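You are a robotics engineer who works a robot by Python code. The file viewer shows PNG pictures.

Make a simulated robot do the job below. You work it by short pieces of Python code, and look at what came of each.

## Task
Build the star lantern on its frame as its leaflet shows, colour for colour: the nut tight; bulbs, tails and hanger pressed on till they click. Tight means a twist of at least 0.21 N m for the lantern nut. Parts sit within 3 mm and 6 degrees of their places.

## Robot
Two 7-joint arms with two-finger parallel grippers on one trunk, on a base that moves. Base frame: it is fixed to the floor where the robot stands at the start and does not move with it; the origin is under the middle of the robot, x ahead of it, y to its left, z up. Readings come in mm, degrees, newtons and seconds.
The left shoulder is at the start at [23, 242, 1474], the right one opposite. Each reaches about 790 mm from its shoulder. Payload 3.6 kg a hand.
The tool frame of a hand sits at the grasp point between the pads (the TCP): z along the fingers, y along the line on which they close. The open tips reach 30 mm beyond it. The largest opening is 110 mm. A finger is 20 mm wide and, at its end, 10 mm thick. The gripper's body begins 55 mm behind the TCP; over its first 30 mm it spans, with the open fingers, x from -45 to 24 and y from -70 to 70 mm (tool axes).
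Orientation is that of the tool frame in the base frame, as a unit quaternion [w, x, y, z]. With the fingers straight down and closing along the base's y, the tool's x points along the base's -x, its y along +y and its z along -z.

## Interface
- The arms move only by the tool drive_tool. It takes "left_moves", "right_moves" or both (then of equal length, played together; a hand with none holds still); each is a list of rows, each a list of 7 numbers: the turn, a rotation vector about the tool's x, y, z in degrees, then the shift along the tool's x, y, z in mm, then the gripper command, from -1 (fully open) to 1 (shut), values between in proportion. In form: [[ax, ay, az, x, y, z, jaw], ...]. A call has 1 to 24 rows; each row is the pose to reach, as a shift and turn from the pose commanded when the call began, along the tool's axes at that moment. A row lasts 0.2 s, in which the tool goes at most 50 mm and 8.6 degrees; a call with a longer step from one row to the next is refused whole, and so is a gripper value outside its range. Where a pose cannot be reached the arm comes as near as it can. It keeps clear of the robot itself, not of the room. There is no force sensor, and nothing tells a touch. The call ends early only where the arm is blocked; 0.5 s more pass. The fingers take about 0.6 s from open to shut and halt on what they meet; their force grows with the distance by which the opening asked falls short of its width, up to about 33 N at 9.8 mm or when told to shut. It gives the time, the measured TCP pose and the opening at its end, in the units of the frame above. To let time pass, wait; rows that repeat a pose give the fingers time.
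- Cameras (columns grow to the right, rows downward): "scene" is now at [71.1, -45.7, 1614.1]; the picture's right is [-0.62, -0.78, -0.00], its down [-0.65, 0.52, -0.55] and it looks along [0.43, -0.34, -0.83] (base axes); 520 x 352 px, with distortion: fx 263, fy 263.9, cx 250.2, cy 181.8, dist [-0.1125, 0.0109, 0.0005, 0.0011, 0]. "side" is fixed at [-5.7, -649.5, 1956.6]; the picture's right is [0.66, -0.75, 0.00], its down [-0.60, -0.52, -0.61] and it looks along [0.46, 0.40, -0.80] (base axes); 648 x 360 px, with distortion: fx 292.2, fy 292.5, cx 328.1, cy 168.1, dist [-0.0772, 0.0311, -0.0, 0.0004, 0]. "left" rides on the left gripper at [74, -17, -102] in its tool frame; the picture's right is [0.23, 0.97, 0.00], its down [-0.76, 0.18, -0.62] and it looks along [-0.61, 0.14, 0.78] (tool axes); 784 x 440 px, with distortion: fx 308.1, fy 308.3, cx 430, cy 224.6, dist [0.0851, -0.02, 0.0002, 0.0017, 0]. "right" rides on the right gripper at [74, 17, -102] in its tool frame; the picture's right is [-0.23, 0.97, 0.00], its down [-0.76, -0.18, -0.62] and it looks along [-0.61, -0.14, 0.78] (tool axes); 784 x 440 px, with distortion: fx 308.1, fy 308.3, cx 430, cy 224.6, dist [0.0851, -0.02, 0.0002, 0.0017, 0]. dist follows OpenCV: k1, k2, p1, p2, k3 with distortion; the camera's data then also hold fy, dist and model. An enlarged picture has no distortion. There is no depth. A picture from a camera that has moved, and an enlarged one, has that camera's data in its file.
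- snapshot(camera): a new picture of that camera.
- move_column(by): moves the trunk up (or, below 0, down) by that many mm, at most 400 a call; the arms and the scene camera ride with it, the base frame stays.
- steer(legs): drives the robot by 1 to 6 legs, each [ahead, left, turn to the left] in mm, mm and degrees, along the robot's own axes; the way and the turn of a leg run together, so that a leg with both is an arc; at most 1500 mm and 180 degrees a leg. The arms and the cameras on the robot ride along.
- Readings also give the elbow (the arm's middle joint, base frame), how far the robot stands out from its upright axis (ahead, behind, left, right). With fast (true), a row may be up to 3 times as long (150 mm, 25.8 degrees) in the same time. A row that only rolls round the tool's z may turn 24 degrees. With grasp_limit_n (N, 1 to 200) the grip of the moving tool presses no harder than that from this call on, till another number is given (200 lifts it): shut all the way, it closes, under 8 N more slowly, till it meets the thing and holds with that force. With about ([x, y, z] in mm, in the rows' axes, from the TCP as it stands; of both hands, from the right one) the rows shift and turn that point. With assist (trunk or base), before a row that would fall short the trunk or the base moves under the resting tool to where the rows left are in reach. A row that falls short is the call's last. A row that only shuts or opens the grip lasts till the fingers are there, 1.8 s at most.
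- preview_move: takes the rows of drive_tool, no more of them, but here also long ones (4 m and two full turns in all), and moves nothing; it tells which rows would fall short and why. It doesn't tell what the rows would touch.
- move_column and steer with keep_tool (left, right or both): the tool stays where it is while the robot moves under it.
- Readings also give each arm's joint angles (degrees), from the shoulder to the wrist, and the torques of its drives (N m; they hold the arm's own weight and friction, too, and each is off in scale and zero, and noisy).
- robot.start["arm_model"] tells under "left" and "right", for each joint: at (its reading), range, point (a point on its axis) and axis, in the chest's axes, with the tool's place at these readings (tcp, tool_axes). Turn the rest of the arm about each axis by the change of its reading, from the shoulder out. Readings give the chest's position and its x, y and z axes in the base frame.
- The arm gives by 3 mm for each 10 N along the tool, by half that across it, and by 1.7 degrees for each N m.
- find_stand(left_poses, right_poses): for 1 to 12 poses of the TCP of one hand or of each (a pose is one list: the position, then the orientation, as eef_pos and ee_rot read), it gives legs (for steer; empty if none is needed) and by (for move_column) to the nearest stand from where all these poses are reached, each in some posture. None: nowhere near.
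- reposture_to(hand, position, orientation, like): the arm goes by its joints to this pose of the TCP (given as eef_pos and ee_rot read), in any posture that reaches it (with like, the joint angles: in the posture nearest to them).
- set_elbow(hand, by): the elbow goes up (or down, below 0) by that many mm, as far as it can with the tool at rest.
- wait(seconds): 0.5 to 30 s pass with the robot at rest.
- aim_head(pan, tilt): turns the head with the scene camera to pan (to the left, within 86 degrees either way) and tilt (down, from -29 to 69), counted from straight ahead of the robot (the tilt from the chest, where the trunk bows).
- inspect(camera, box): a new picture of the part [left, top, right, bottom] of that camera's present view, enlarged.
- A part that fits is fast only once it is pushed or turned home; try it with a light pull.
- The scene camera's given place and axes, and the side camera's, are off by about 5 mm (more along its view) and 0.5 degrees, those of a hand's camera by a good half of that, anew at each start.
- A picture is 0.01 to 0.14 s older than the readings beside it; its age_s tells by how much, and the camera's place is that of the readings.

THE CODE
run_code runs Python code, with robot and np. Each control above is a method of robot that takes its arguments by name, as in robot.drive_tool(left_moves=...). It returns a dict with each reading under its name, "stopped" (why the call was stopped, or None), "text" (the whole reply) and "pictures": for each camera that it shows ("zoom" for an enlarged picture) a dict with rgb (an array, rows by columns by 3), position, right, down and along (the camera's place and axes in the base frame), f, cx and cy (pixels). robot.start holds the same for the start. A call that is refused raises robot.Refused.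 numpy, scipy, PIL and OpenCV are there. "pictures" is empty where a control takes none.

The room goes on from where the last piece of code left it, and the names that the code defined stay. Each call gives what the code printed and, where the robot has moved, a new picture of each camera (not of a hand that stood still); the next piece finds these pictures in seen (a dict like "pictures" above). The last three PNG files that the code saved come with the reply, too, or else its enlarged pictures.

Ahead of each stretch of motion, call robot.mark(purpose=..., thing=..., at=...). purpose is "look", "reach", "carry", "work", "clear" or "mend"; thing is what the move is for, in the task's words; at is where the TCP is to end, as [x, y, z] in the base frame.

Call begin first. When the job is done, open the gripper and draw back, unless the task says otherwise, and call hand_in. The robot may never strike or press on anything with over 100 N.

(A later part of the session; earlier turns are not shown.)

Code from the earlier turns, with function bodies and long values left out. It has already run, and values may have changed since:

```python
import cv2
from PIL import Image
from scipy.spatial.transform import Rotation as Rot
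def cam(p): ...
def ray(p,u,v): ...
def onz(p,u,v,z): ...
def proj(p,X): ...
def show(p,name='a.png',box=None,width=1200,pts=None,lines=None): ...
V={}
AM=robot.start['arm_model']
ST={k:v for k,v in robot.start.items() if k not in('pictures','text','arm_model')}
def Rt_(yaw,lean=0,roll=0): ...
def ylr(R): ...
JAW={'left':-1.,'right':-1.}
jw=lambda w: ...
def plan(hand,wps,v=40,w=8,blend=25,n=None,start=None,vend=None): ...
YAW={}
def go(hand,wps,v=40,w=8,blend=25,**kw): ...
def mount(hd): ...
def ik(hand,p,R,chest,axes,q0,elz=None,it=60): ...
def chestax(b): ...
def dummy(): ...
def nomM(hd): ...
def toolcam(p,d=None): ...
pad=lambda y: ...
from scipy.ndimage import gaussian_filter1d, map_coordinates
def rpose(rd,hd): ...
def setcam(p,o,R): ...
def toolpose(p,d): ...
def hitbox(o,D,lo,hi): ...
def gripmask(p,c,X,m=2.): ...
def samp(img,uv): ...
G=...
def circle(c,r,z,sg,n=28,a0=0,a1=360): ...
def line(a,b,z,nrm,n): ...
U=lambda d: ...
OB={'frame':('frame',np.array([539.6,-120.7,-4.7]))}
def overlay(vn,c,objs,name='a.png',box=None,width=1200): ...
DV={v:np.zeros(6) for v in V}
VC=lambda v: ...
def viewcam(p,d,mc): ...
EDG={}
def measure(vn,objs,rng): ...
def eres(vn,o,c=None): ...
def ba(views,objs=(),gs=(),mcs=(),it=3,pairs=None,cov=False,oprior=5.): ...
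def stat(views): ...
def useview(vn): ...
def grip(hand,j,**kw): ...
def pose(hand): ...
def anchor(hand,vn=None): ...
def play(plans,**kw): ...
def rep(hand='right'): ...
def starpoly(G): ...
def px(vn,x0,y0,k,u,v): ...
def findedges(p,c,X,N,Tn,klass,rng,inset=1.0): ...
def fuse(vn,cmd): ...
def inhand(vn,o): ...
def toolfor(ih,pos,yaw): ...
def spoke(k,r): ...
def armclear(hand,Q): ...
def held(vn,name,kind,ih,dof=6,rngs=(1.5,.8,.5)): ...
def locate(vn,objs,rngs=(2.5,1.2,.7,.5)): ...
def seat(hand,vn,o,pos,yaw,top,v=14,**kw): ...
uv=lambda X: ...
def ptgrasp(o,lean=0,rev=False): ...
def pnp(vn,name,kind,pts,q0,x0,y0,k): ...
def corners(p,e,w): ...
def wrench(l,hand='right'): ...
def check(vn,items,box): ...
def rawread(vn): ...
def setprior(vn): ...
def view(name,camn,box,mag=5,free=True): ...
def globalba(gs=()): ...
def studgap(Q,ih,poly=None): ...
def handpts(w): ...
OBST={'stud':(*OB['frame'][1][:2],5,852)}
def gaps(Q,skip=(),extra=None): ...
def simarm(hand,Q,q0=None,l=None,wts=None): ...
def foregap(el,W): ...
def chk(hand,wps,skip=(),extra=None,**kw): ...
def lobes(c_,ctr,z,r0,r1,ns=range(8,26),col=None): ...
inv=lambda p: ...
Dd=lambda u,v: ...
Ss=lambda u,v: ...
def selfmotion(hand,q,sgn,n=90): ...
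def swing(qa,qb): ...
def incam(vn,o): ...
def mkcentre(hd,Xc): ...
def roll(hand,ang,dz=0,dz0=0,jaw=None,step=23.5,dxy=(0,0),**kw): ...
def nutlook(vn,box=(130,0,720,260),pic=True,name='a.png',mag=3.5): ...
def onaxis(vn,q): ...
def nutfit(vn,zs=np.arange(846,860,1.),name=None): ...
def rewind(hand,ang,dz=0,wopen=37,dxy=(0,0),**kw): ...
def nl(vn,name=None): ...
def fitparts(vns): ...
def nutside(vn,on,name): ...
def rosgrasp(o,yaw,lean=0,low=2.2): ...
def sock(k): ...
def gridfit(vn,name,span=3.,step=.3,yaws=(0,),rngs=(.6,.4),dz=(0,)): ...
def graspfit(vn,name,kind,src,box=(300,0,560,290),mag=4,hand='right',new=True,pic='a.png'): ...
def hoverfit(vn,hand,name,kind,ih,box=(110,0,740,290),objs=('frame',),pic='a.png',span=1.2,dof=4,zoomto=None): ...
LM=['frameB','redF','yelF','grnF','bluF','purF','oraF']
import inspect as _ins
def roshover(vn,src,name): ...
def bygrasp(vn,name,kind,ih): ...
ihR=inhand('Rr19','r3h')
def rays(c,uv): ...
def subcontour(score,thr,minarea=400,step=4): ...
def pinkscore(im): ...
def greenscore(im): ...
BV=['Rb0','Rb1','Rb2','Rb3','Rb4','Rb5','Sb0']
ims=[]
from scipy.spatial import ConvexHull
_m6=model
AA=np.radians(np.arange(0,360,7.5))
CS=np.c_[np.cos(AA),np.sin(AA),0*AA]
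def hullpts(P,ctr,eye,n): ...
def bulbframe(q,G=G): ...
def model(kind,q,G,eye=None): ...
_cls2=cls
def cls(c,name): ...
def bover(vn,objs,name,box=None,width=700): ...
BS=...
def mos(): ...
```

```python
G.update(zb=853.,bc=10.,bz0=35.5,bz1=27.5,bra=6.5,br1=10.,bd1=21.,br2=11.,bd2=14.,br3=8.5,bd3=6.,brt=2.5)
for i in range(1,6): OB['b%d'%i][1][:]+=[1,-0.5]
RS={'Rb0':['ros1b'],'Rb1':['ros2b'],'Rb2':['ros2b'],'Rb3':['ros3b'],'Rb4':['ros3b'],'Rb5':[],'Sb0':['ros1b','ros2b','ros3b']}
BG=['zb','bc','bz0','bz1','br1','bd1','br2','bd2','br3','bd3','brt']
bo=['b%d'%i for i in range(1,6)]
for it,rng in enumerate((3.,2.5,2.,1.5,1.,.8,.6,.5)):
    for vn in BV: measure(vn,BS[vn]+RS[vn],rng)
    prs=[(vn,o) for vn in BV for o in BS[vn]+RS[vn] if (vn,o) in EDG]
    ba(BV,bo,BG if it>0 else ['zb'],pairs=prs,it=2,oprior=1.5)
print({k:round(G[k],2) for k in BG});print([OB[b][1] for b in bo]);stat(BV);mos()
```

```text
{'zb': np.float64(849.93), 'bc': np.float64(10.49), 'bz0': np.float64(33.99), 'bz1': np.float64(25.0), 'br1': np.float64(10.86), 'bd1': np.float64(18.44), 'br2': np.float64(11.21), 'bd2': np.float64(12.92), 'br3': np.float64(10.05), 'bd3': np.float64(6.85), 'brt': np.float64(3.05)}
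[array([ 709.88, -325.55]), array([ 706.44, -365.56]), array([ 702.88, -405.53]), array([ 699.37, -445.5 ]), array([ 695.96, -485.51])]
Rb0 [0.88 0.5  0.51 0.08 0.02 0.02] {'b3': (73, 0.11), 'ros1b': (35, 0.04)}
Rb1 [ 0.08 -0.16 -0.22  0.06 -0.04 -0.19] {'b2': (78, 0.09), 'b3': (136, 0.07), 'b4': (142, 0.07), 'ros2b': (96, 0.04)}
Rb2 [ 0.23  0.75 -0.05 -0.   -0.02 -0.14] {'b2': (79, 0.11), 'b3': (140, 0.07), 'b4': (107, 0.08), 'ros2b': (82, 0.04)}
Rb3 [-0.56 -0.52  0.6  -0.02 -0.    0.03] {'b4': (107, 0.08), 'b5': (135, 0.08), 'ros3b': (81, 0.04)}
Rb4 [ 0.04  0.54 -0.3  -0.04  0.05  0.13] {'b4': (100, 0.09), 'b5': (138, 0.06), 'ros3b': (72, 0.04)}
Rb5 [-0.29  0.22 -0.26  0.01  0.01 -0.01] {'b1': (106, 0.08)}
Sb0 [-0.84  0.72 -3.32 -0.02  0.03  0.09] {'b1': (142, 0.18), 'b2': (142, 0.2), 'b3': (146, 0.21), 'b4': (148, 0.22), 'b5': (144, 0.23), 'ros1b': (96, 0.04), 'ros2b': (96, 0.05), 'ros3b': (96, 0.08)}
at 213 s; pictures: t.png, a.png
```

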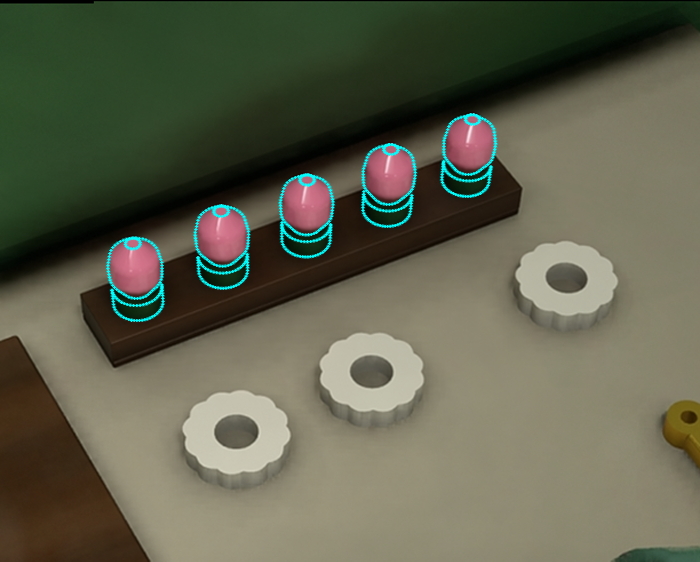

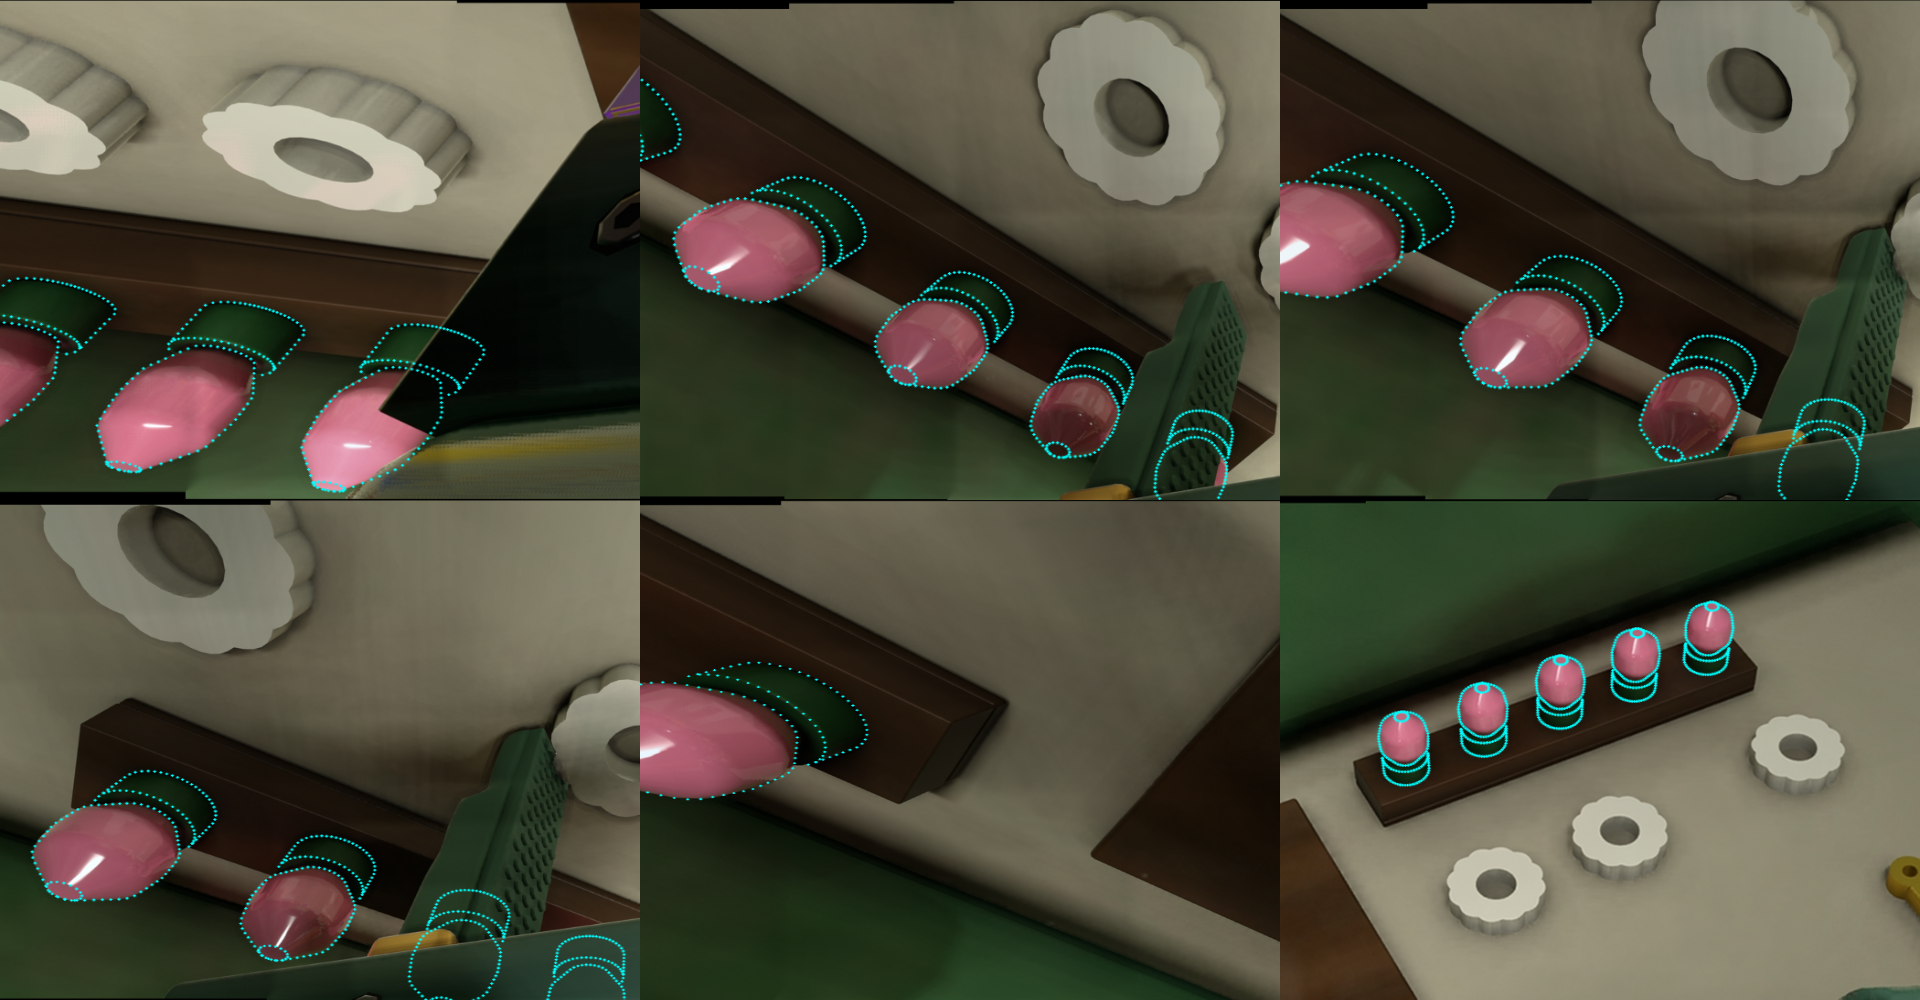

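```python
for i in range(1,6): OBST['bulb%d'%i]=(OB['b%d'%i][1][0],OB['b%d'%i][1][1],11.3,850)
print(Rt_(-60,15,0))
BE=(-60,15,0)
def bulbgrasp(o,e=BE,s=20.,zc=831.): return np.r_[OB[o][1][:2],zc]-s*Rt_(*e)[:,2]
p0,_=pose('right');JAW0=JAW['right'];JAW['right']=jw(53)
for i in (1,5):
    tg=bulbgrasp('b%d'%i);print(tg)
    wps=[(p0+[0,0,26],(55.2,0,0),None),(np.r_[tg[:2]-45*U(-60),885],(-55,14,0),jw(40)),(np.r_[tg[:2],884],BE,None),(tg,BE,None)]
    Q=chk('right',wps,skip=('sock4',),blend=15)
JAW['right']=JAW0
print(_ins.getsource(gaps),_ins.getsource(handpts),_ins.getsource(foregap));dummy()
```

```text
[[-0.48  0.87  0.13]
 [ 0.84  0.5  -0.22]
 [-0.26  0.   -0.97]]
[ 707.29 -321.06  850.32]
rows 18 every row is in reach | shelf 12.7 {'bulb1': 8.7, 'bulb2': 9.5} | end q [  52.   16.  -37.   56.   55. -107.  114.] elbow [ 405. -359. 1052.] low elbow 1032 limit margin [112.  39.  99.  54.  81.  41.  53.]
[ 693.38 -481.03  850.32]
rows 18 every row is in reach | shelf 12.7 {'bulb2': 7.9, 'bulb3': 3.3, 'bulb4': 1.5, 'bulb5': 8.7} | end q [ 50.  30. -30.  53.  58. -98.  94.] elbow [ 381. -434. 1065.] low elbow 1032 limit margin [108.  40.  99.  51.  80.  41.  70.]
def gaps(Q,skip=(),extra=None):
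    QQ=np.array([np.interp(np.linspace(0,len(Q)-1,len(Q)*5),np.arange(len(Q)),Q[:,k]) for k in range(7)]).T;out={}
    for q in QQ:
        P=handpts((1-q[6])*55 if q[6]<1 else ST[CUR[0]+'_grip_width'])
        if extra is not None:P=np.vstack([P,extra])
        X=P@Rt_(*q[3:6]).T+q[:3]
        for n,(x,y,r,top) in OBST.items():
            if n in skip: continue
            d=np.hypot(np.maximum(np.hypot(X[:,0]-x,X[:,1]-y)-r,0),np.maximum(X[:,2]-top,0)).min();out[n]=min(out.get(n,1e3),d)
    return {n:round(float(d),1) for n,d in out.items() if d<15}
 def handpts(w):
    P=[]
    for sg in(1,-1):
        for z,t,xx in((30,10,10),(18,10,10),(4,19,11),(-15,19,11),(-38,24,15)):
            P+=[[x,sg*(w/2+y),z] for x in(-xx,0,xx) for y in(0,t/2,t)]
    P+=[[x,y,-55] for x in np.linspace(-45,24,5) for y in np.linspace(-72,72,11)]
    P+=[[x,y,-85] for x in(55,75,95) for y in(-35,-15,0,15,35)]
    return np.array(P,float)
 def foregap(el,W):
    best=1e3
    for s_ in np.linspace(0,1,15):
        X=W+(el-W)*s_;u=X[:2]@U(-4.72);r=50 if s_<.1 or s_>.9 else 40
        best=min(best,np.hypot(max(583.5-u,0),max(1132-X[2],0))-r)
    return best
at 213 s; pictures: scene, side, z.png
```

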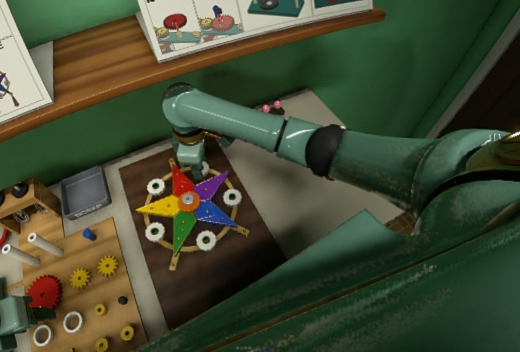

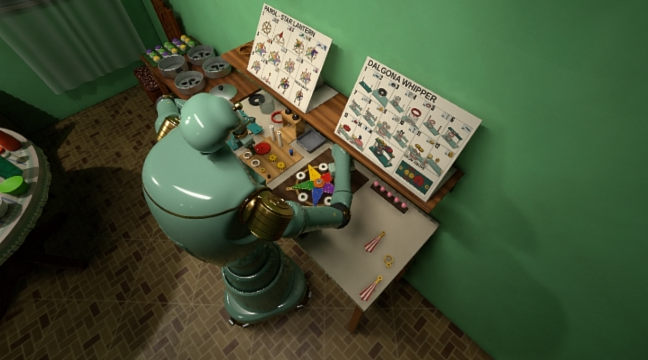

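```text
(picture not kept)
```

```python
JAW0=JAW['right'];lo,hi=np.array(AM['right']['range']).T;print(lo,hi)
for k in (1,0,2,3,4):
  for yw in (-60,-30,0):
    e=(yw,15,0);tp=np.r_[sock(k),860]-20*Rt_(*e)[:,2];tg=bulbgrasp('b3')
    Q=plan('right',[(p0+[0,0,26],(55.2,0,0),None),(np.r_[tg[:2],884],BE,None),(np.r_[tp[:2],885],e,None),(tp-[0,0,15],e,None)])
    o=simarm('right',Q);q=o[-1][0];print(k,yw,q.round(0),'elbow',o[-1][1].round(0),'margin',np.minimum(q-lo,hi-q).min().round(0))
dummy()
```

```text
[ -66.  -23. -147.    2. -164. -164. -172.] [170. 147. 147. 144. 164. 164. 172.]
1 -60 [  32.  -14.  -49.   81.   58. -149.  169.] elbow [ 316. -197.  986.] margin 3.0
1 -30 [  34.   -5.  -57.   89.   59. -139.  140.] elbow [ 329. -238.  982.] margin 18.0
1 0 [  36.    2.  -61.   96.   60. -127.  108.] elbow [ 339. -275.  984.] margin 25.0
0 -60 [  48.  -10.  -45.   61.   53. -127.  147.] elbow [ 388. -216. 1035.] margin 13.0
0 -30 [  46.   -3.  -51.   71.   55. -120.  118.] elbow [ 385. -252. 1023.] margin 20.0
0 0 [  46.    3.  -54.   78.   58. -111.   87.] elbow [ 385. -285. 1019.] margin 26.0
2 -60 [  10.   -5.  -42.  111.   71. -179.  183.] elbow [ 214. -246.  939.] margin -15.0
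2 -30 [  21.   11.  -57.  117.   70. -155.  154.] elbow [ 267. -327.  951.] margin 9.0
2 0 [  23.   18.  -60.  122.   63. -136.  115.] elbow [ 275. -366.  961.] margin 22.0
3 -60 [  21.   15.  -38.  112.   76. -159.  168.] elbow [ 273. -355.  957.] margin 4.0
3 -30 [  23.   24.  -44.  117.   68. -138.  130.] elbow [ 274. -401.  972.] margin 26.0
3 0 [  23.   31.  -45.  120.   65. -121.   94.] elbow [ 271. -437.  988.] margin 24.0
4 -60 [  39.    6.  -38.   82.   61. -136.  145.] elbow [ 359. -307.  998.] margin 27.0
4 -30 [  39.   14.  -44.   89.   61. -124.  114.] elbow [ 354. -346. 1000.] margin 37.0
4 0 [  39.   20.  -46.   93.   64. -113.   81.] elbow [ 351. -379. 1006.] margin 43.0
at 213 s; pictures: z.png
```

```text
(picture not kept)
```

```python
p0,_=pose('right');tg=bulbgrasp('b1')
robot.mark(purpose='clear',thing='white rosette',at=[float(x) for x in p0+[0,0,26]])
grip('right',jw(53))
wps=[(p0+[0,0,24],(55.2,0,0),None),(np.r_[tg[:2]-30*U(-60),884],(-52,14,0),jw(40)),(np.r_[tg[:2],884],BE,None),(np.r_[tg[:2],874],BE,None)]
Q=chk('right',wps,skip=('sock4',),blend=12)
robot.mark(purpose='reach',thing='pink bulb',at=[float(x) for x in tg])
play({'right':Q});rep('right')
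def bulbhover(vn,i,others=()):
    view(vn,'right',[250,30,620,300],4)
    nm='b%dh'%i;OB[nm]=('bulb',OB['b%d'%i][1].copy())
    for rng in (3,2,1.2,.7,.5): measure(vn,[nm],rng);ba([],[nm],pairs=[(vn,nm)])
    print(OB[nm][1],'was',OB['b%d'%i][1]);stat([vn]);bover(vn,[nm],'a.png',width=800);return nm
nm=bulbhover('B1',1)
```

```text
rows 17 every row is in reach | shelf 13.7 {'bulb1': 8.6, 'bulb2': 9.5} | end q [  52.   16.  -35.   60.   57. -114.  116.] elbow [ 406. -362. 1053.] low elbow 1032 limit margin [112.  39.  99.  58.  81.  41.  55.]
right t 217.3 pos [ 707.  -322.3  875.7] ylr [-60.18  14.92   0.15] dev [-0.29 -1.24  1.7 ] w 40.4 q [51.5, 15.5, -32.9, 60.7, 56.3, -113.9, 115.7] tq [16.99, 1.69, 3.91, 4.63, -0.21, -0.04, -0.03] elb [402.9, -361.7, 1051.3] chest z 1248.0
[ 709.98 -325.76] was [ 709.88 -325.55]
B1 [0. 0. 0. 0. 0. 0.] {'b1h': (135, 0.09)}
at 217 s; pictures: scene, right, side, a.png
```

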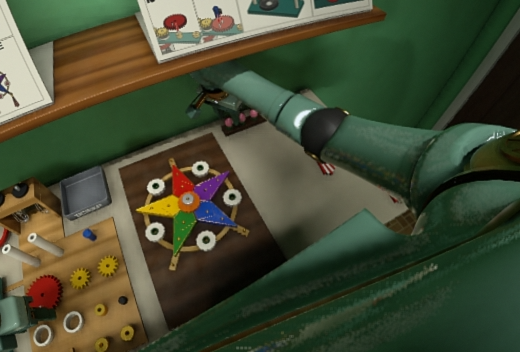

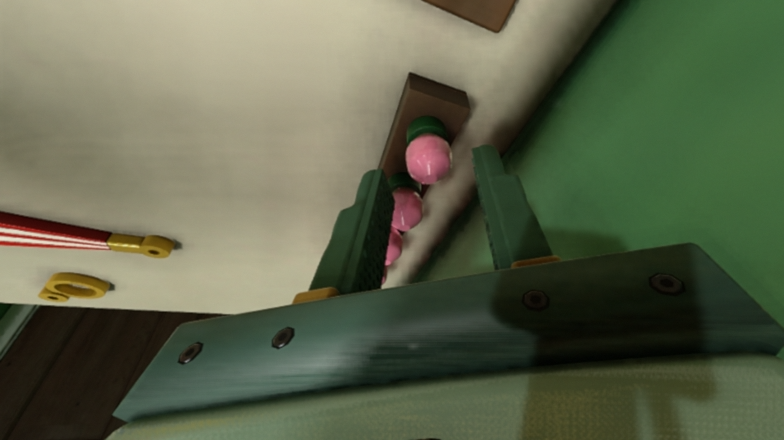

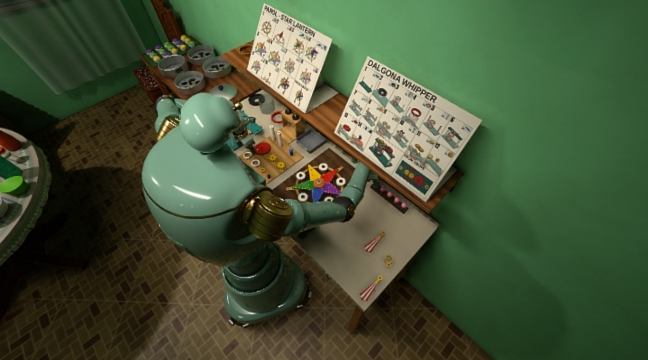

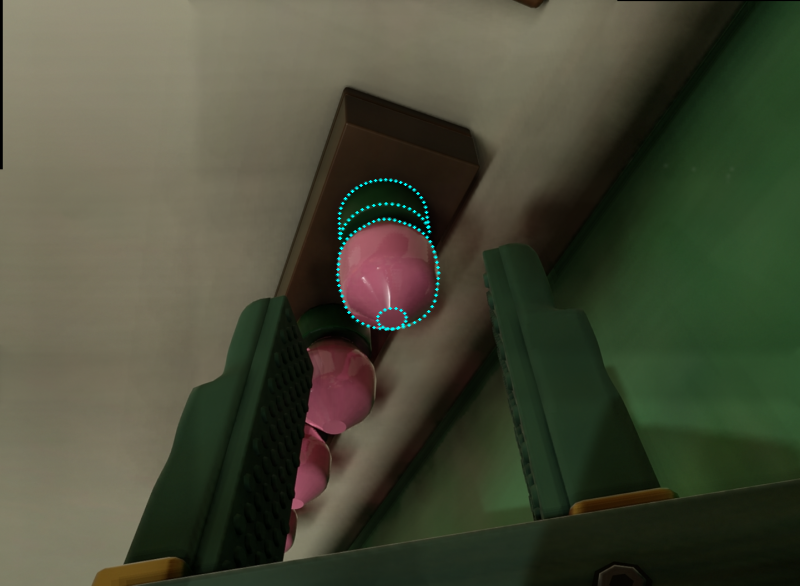

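```python
view('Bw','right',[380,0,784,440],3)
x0,y0,k=show(V['Bw'],'a.png',width=900);print(x0,y0,k)
view('Sw','scene',[170,55,270,145],6);print(show(V['Sw'],'b.png',width=900))
view('Dw','side',[335,150,415,215],6);print(show(V['Dw'],'c.png',width=900))
print(wrench(ST,'right')[0])
```

```text
0 0 0.7861635220125787
(0, 0, 1.4446227929373996)
(0, 0, 1.859504132231405)
[-0.08 -0.23 -0.03]
at 217 s; pictures: a.png, b.png, c.png
```

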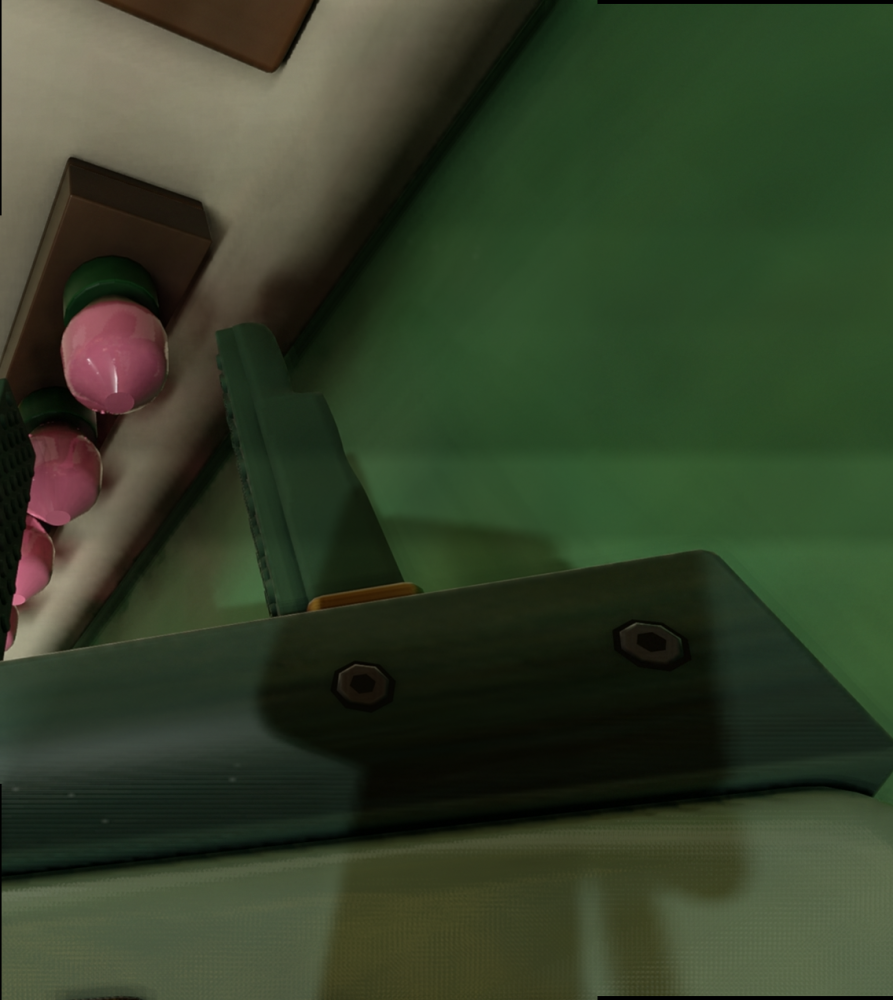

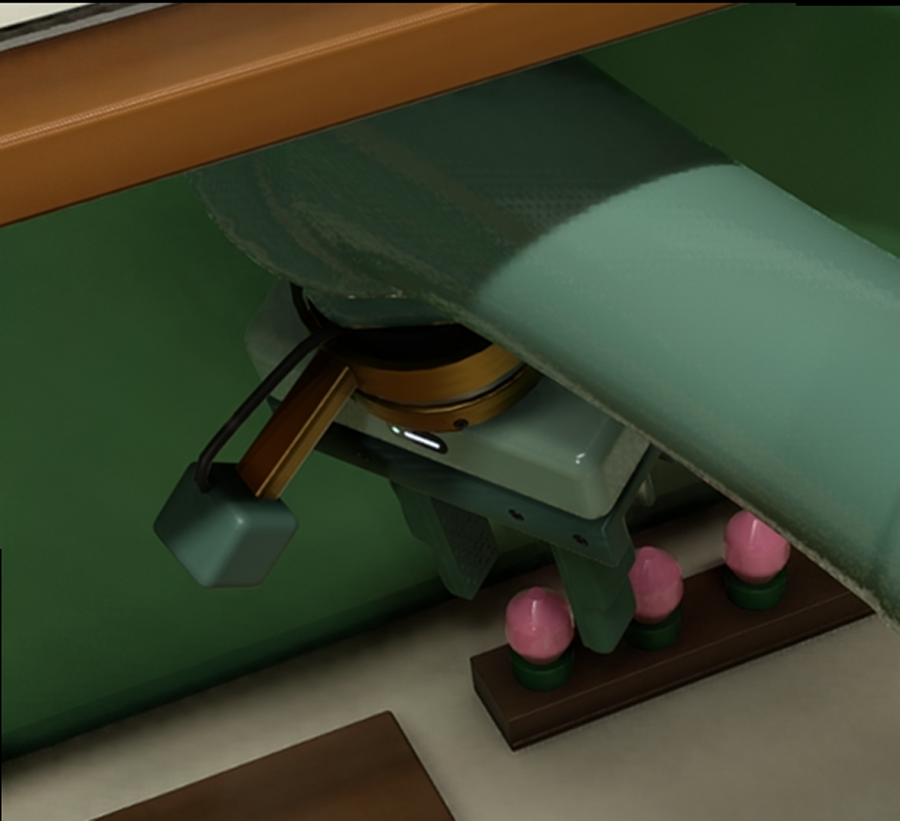

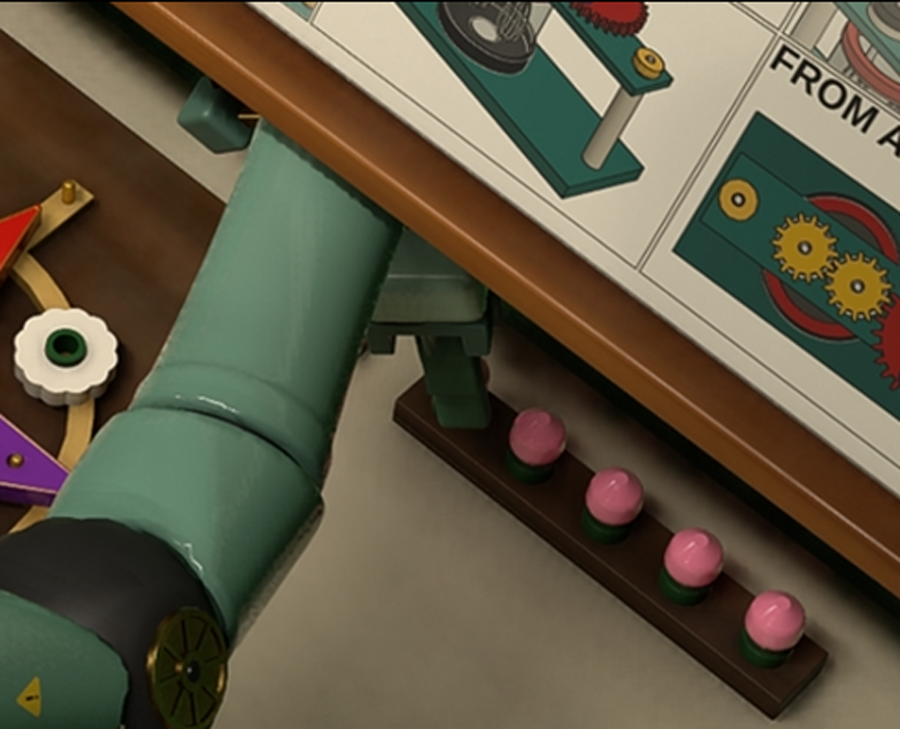

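```python
k=0.7861635220125787
im=V['Bw']['rgb'].astype(np.float32);g=np.clip((im/255)**0.5*255*1.2,0,255).astype(np.uint8)
show(g,'a.png',box=[0,0,800,900],width=800)
for (u_,v_) in [(540,2),(420,160),(300,325),(160,525),(72,648)]:
    X=onz(*px('Bw',0,0,k,u_,v_),800);print(X,X[:2]@U(-4.72))
t,R=toolpose(V['B1'],DV['B1'])
for P in [(-24,70,-55),(-24,70,-85),(-24,66,-55),(-45,20,-80),(24,70,-55),(-24,70,-105)]:
    X=t+R@np.array(P);print(P,X,round(X[:2]@U(-4.72),1))
# rail corner in tool axes, seen from the hand camera, taking x=24
c=VC('Bw')
for (u_,v_) in [(708,550),(890,742),(873,795),(822,787)]:
    o,d=ray(*px('Bw',0,0,k,u_,v_));ot=R.T@(o-t);dt=R.T@d;print([ (ot+dt*(xx-ot[0])/dt[0]).round(1) for xx in (22,24)])
```

```text
[ 774.67 -254.04  800.  ] 792.9432457031655
[ 770.79 -286.2   800.  ] 791.7232366749627
[ 766.42 -333.76  800.  ] 791.2889153791706
[ 759.64 -428.83  800.  ] 792.3471853572688
[ 751.46 -531.22  800.  ] 792.6204630584683
(-24, 70, -55) [ 772.14 -294.37  934.14] 793.7
(-24, 70, -85) [ 768.21 -287.72  963.13] 789.3
(-24, 66, -55) [ 768.68 -296.37  934.13] 790.5
(-45, 20, -80) [ 735.59 -331.33  963.54] 760.4
(24, 70, -55) [ 749.09 -254.13  921.77] 767.5
(-24, 70, -105) [ 765.59 -283.28  982.45] 786.3
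[array([ 22. ,  55.7, -55.5]), array([ 24. ,  54.2, -57.3])]
[array([ 22. ,  55.7, -73.6]), array([ 24. ,  54.2, -74.7])]
[array([ 22. ,  52.5, -76.8]), array([ 24. ,  51.1, -77.7])]
[array([ 22. ,  50.3, -76. ]), array([ 24.,  49., -77.])]
at 217 s; pictures: a.png
```

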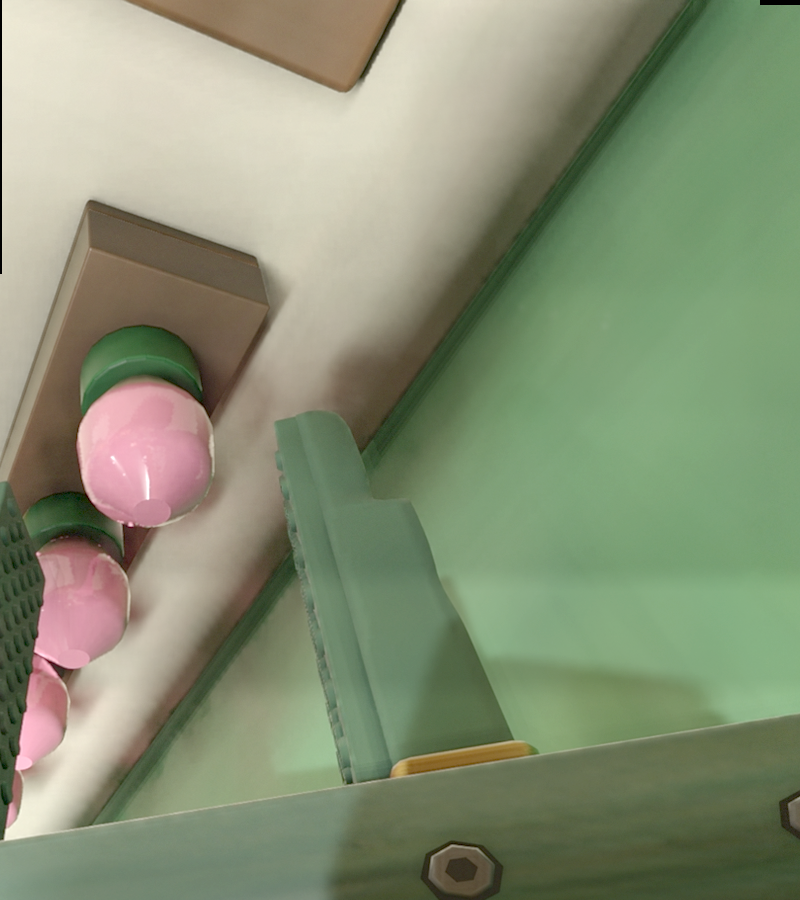

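```python
def bulbpick(vn,nm,vg,ng):
    anchor('right',vn);tg=bulbgrasp(nm);p0,_=pose('right')
    go('right',[(np.r_[tg[:2],p0[2]-6],BE,None),(tg,BE,None)],v=20,blend=3)
    grip('right',1,grasp_limit_n=20);rep('right')
    view(vg,'right',[320,60,540,280],5)
    OB[ng]=('bulb',np.r_[OB[nm][1][:2],0,G['zb'],0,0])
    for rng in (2,1.2,.7,.5): measure(vg,[ng],rng);ba([],[ng],pairs=[(vg,ng)],oprior=1.)
    ih=inhand(vg,ng);print(OB[ng][1],'in hand',ih[0],'axis',ih[1][:,2]);stat([vg]);bover(vg,[ng],'a.png',width=600);return ih
ihB=bulbpick('B1',nm,'B2','b1g')
```

```text
right t 219.4 pos [ 706.2 -322.4  850.5] ylr [-60.01  15.12  -0.43] dev [-1.19 -1.13  0.18] w 21.4 q [51.5, 14.6, -34.7, 55.8, 53.2, -107.9, 112.9] tq [17.07, 0.49, 3.28, 4.12, -0.13, 0.05, 0.02] elb [404.8, -356.0, 1049.6] chest z 1248.0
[ 709.5  -327.19    0.51  850.03    0.12    0.  ] in hand [-5.31  0.06  1.7 ] axis [-0.26 -0.   -0.97]
B2 [0. 0. 0. 0. 0. 0.] {'b1g': (82, 0.06)}
at 219 s; pictures: scene, right, side, a.png
```

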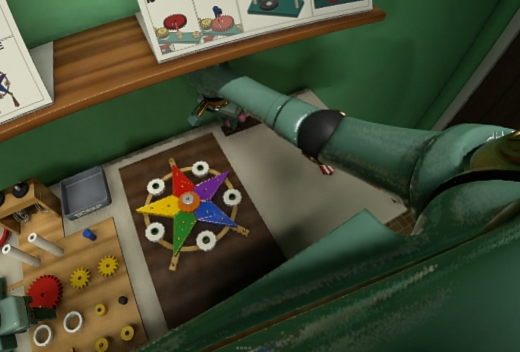

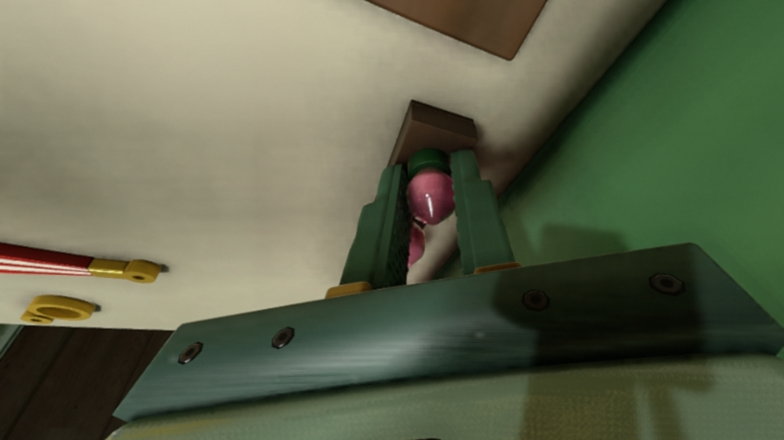

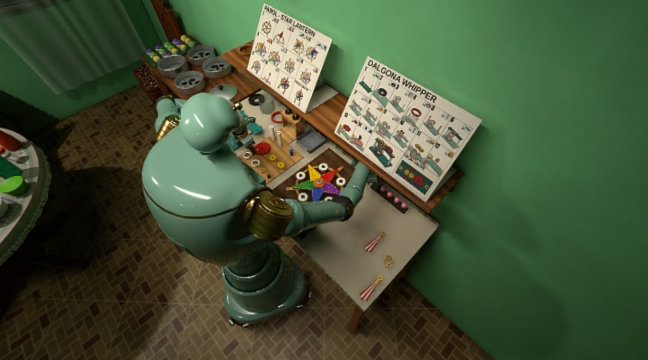

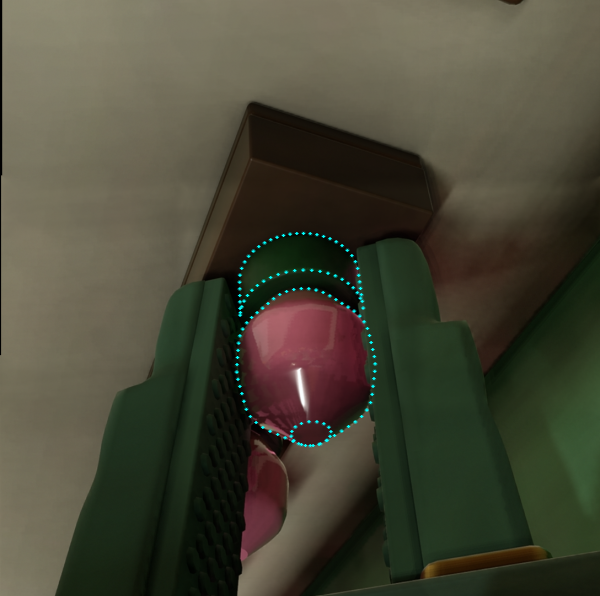

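```python
view('Rt0','right',[0,225,200,345],6)
def bulbtool(ih,xy,top,yaw):
    """tool pose that holds the bulb upright with its top at xy, top"""
    a=ih[1][:,2];R=Rt_(yaw,15,0);v=R@a;ax=np.cross(v,[0,0,1.]);R=Rot.from_rotvec(ax).as_matrix()@R
    return np.r_[xy,top]-R@ih[0],ylr(R)
def bulbpts(ih): 
    return np.array([ih[0]+ih[1]@np.array([r*np.cos(a),r*np.sin(a),-d]) for r,d in((5,48),(10.5,34)) for a in np.arange(0,6.28,.785)])
OBST['nut']=(541.23,-121.31,15,850);OBST['disc']=(541.23,-121.31,27,836);del OBST['bulb1']
anchor('right','B2');p0,R0=pose('right');e0=ylr(R0)
tp,e=bulbtool(ihB,sock(1),882,-10);print(tp,e)
wps=[(p0+[0,0,34],e0,None),((600,-105,885.5),(-28,15,0),None),(np.r_[tp[:2],889],e,None),(tp,e,None)]
Q=chk('right',wps,skip=('sock1',),extra=bulbpts(ihB),blend=12);print(Q[:6,:3]-p0);dummy()
```

```text
[512.53 -21.07 882.25] [-9.93 15.19 -0.26]
rows 13 every row is in reach | shelf 13.2 {'sock4': 11.0, 'bulb2': 8.5} | end q [  33.   -3.  -56.   96.   60. -138.  119.] elbow [ 326. -251.  979.] low elbow 979 limit margin [ 99.  20.  91.  48. 103.  24.  51.]
[[  0.     0.    14.72]
 [ -4.52   9.22  33.98]
 [-20.61  42.01  34.24]
 [-36.99  75.39  34.42]
 [-53.37 108.77  34.61]
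 [-69.75 142.16  34.8 ]]
at 219 s; pictures: scene, side, z.png
```

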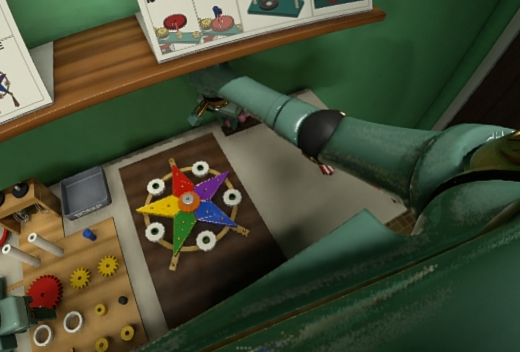

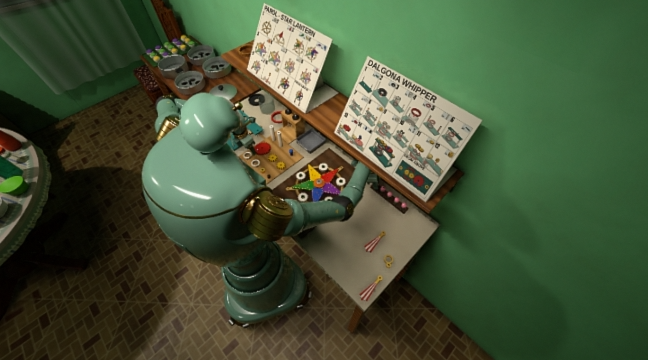

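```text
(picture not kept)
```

```python
def liftplan(hand,dzs,wps,**kw):
    p0,R0=pose(hand);e0=ylr(R0);e0[0]+=360*round((YAW[hand]-e0[0])/360)
    A=np.array([np.r_[p0+[0,0,d],e0,JAW[hand]] for d in dzs])
    return np.vstack([A,plan(hand,wps,start=(A[-1,:3],R0),**kw)])
Q=liftplan('right',(5,14,24),wps,blend=8);print(Q[:7,:3]-p0,len(Q))
robot.mark(purpose='carry',thing='pink bulb into socket',at=[float(x) for x in tp-[0,0,18]])
play({'right':Q});rep('right')
def bulbfit(vn,name,ih,k,pic=True):
    view(vn,'right',[110,0,740,290],3.5);locate(vn,LM)
    view(vn+'z','right',[350,80,510,250],6);DV[vn+'z'][:]=DV[vn]
    q=held(vn+'z',name,'bulb',ih,dof=6,rngs=(1.5,.8,.5)).copy();i2=inhand(vn+'z',name)
    o,R=bulbframe(q);print('bulb',q,'in hand',i2[0],i2[1][:,2],'| stem end',o-R[:,2]*STEM,'off',(o-R[:,2]*STEM)[:2]-sock(k));stat([vn+'z'])
    if pic:
        c=VC(vn+'z');m=model(*OB[name],G,cam(c)[0]);X=[m[0][m[5]>0],o+(CS[::2]*5+[0,0,-STEM])@R.T,np.r_[sock(k),830]+CS*G['rso'],np.r_[sock(k),830]+CS*G['rsi']]
        show(V[vn+'z'],'t.png',width=700,pts=proj(c,np.concatenate(X)));a=np.array(Image.open('t.png'))
        g=np.clip((V[vn+'z']['rgb']/255.)**.6*280,0,255).astype(np.uint8);show(g,'t.png',width=700)
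        Image.fromarray(np.hstack([a,np.array(Image.open('t.png'))])).save('a.png');import os;os.remove('t.png')
    return i2
STEM=46.
i2=bulbfit('B3','b1a',ihB,1)
```

```text
[[  0.     0.     5.  ]
 [  0.     0.    14.  ]
 [  0.     0.    24.  ]
 [ -3.4    6.93  34.03]
 [-15.23  31.04  34.17]
 [-31.99  65.2   34.37]
 [-48.95  99.75  34.56]] 15
right t 222.8 pos [510.9 -20.7 881.5] ylr [-9.97 15.57  0.09] dev [-1.63  0.37 -0.75] w 21.3 q [33.4, -2.4, -56.6, 96.4, 59.7, -137.0, 119.7] tq [10.27, -5.03, 3.58, 5.37, -0.09, 0.02, -0.02] elb [327.2, -252.7, 981.3] chest z 1246.9
B3 [ 0.32  0.08 -0.25 -0.03  0.01  0.01] {'frameB': (198, 0.09), 'redF': (8, 0.04), 'grnF': (139, 0.05), 'bluF': (111, 0.06), 'purF': (104, 0.06), 'oraF': (47, 0.04)}
bulb [517.82 -22.38  50.62 879.79  -0.16   0.94] in hand [-5.99 -0.07  2.6 ] [-0.28 -0.01 -0.96] | stem end [517.32 -21.8  833.8 ] off [-0.71  0.18]
B3z [ 0.32  0.08 -0.25 -0.03  0.01  0.01] {'b1a': (72, 0.1)}
at 223 s; pictures: scene, right, side, a.png
```

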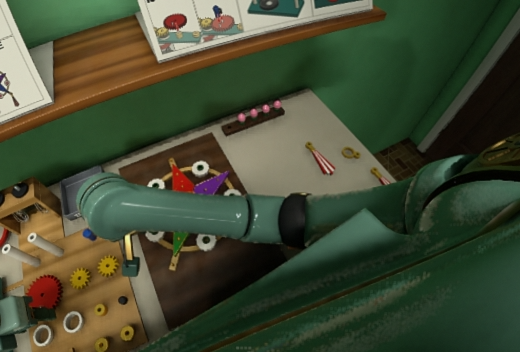

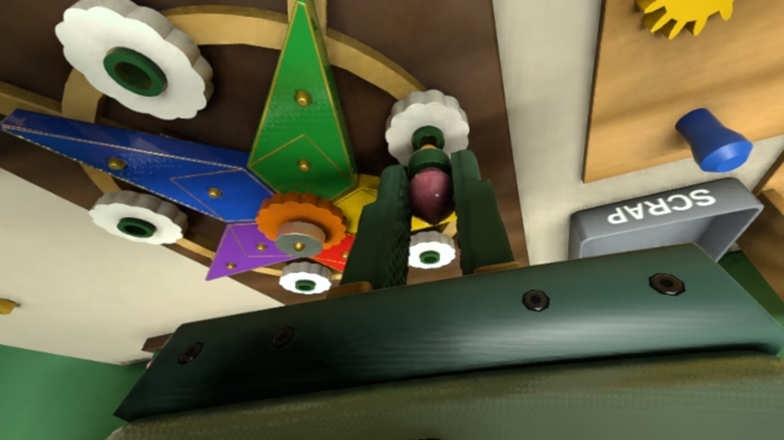

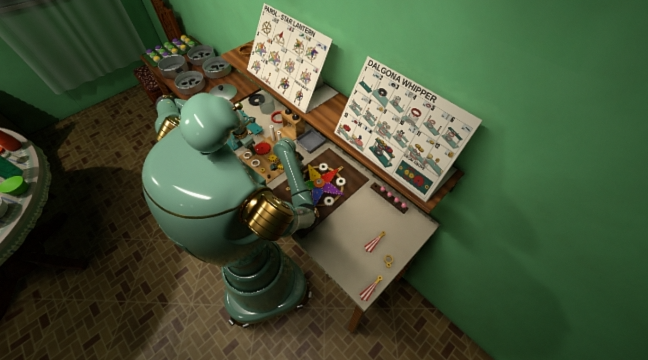

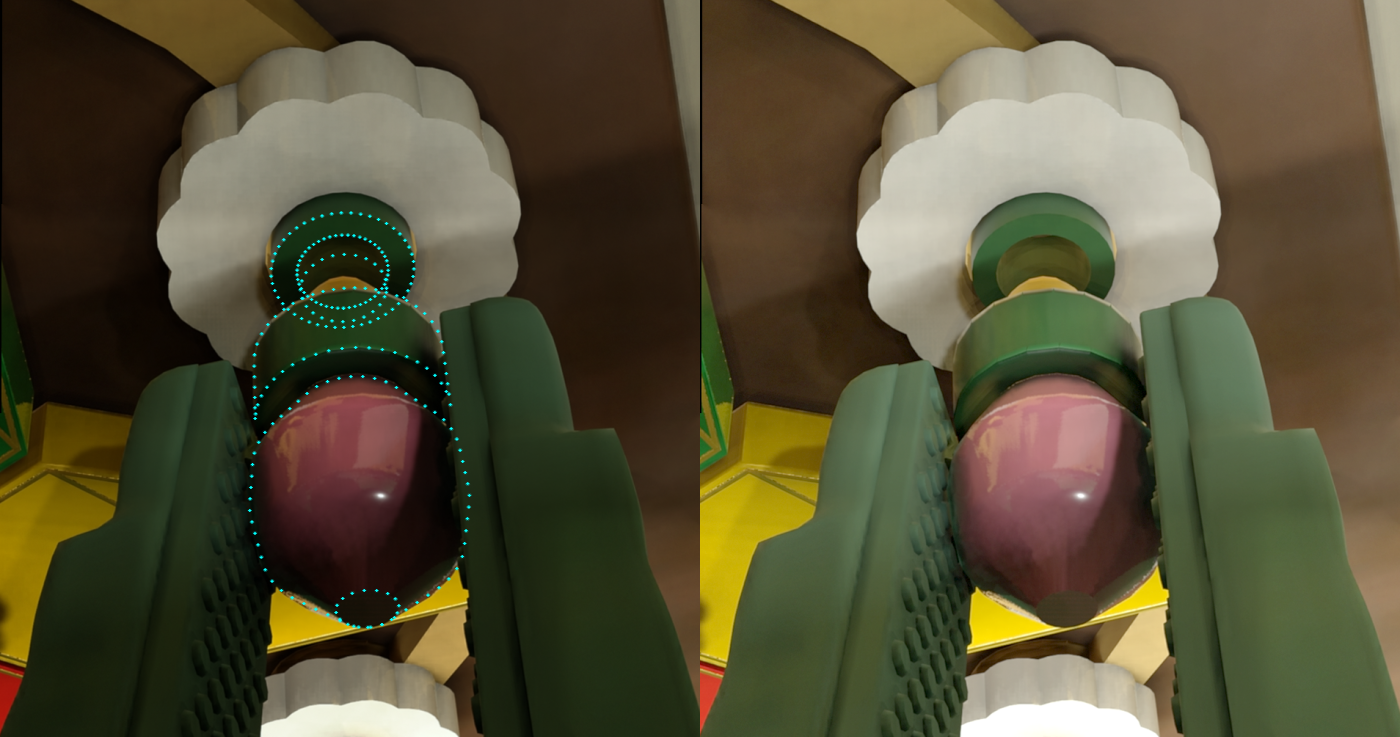

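```python
def mixih(a,b,w=.5):
    ax=a[1][:,2]*(1-w)+b[1][:,2]*w;ax/=np.linalg.norm(ax);x=np.cross([0,1,0],ax);x/=np.linalg.norm(x)
    return a[0]*(1-w)+b[0]*w,np.c_[x,np.cross(ax,x),ax]
def bulbdown(vn,ih,k,top,gain=.8,v=12,off=(0,0)):
    anchor('right',vn);p0,R0=pose('right');e0=ylr(R0);e0[0]+=360*round((YAW['right']-e0[0])/360)
    tip=p0+R0@(ih[0]-ih[1][:,2]*43);t0=p0+R0@ih[0];d=(sock(k)-tip[:2])*gain+off
    tp=p0+np.r_[d,top-t0[2]];print('top',t0,'stem',tip,'shift',tp-p0)
    go('right',[(np.r_[tp[:2],p0[2]-2],e0,None),(tp,e0,None)],v=v,blend=1);rep('right');print('wrench',wrench(ST,'right')[0])
ihm=mixih(ihB,i2);STEM=42.
print(wrench(ST,'right')[0]);TQ0=np.array(ST['right_joint torques'])
bulbdown('B3',ihm,1,869.)
i3=bulbfit('B4','b1b',ihm,1)
```

```text
[-0.13 -0.16 -0.02]
top [517.39 -22.24 880.13] stem [517.29 -21.89 837.13] shift [  0.6   -0.07 -11.13]
right t 224.1 pos [513.3 -20.7 869.3] ylr [-10.09  15.45   0.1 ] dev [ 1.25  0.57 -0.26] w 21.3 q [33.8, -1.8, -57.7, 94.5, 57.9, -133.1, 118.0] tq [11.57, -5.3, 3.42, 5.21, -0.26, -0.05, 0.02] elb [328.2, -256.0, 979.3] chest z 1246.9
wrench [-0.09 -0.32  0.02]
B4 [ 0.    0.29  0.46 -0.    0.04  0.07] {'frameB': (123, 0.09), 'yelF': (15, 0.09), 'grnF': (138, 0.05), 'bluF': (89, 0.05), 'purF': (98, 0.05), 'oraF': (46, 0.05)}
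bulb [520.1  -22.1  -10.29 868.51   1.39   0.57] in hand [-6.32 -0.18  3.07] [-0.29 -0.01 -0.96] | stem end [519.18 -21.51 826.53] off [1.15 0.48]
B4z [ 0.    0.29  0.46 -0.    0.04  0.07] {'b1b': (72, 0.07)}
at 224 s; pictures: scene, right, side, a.png
```

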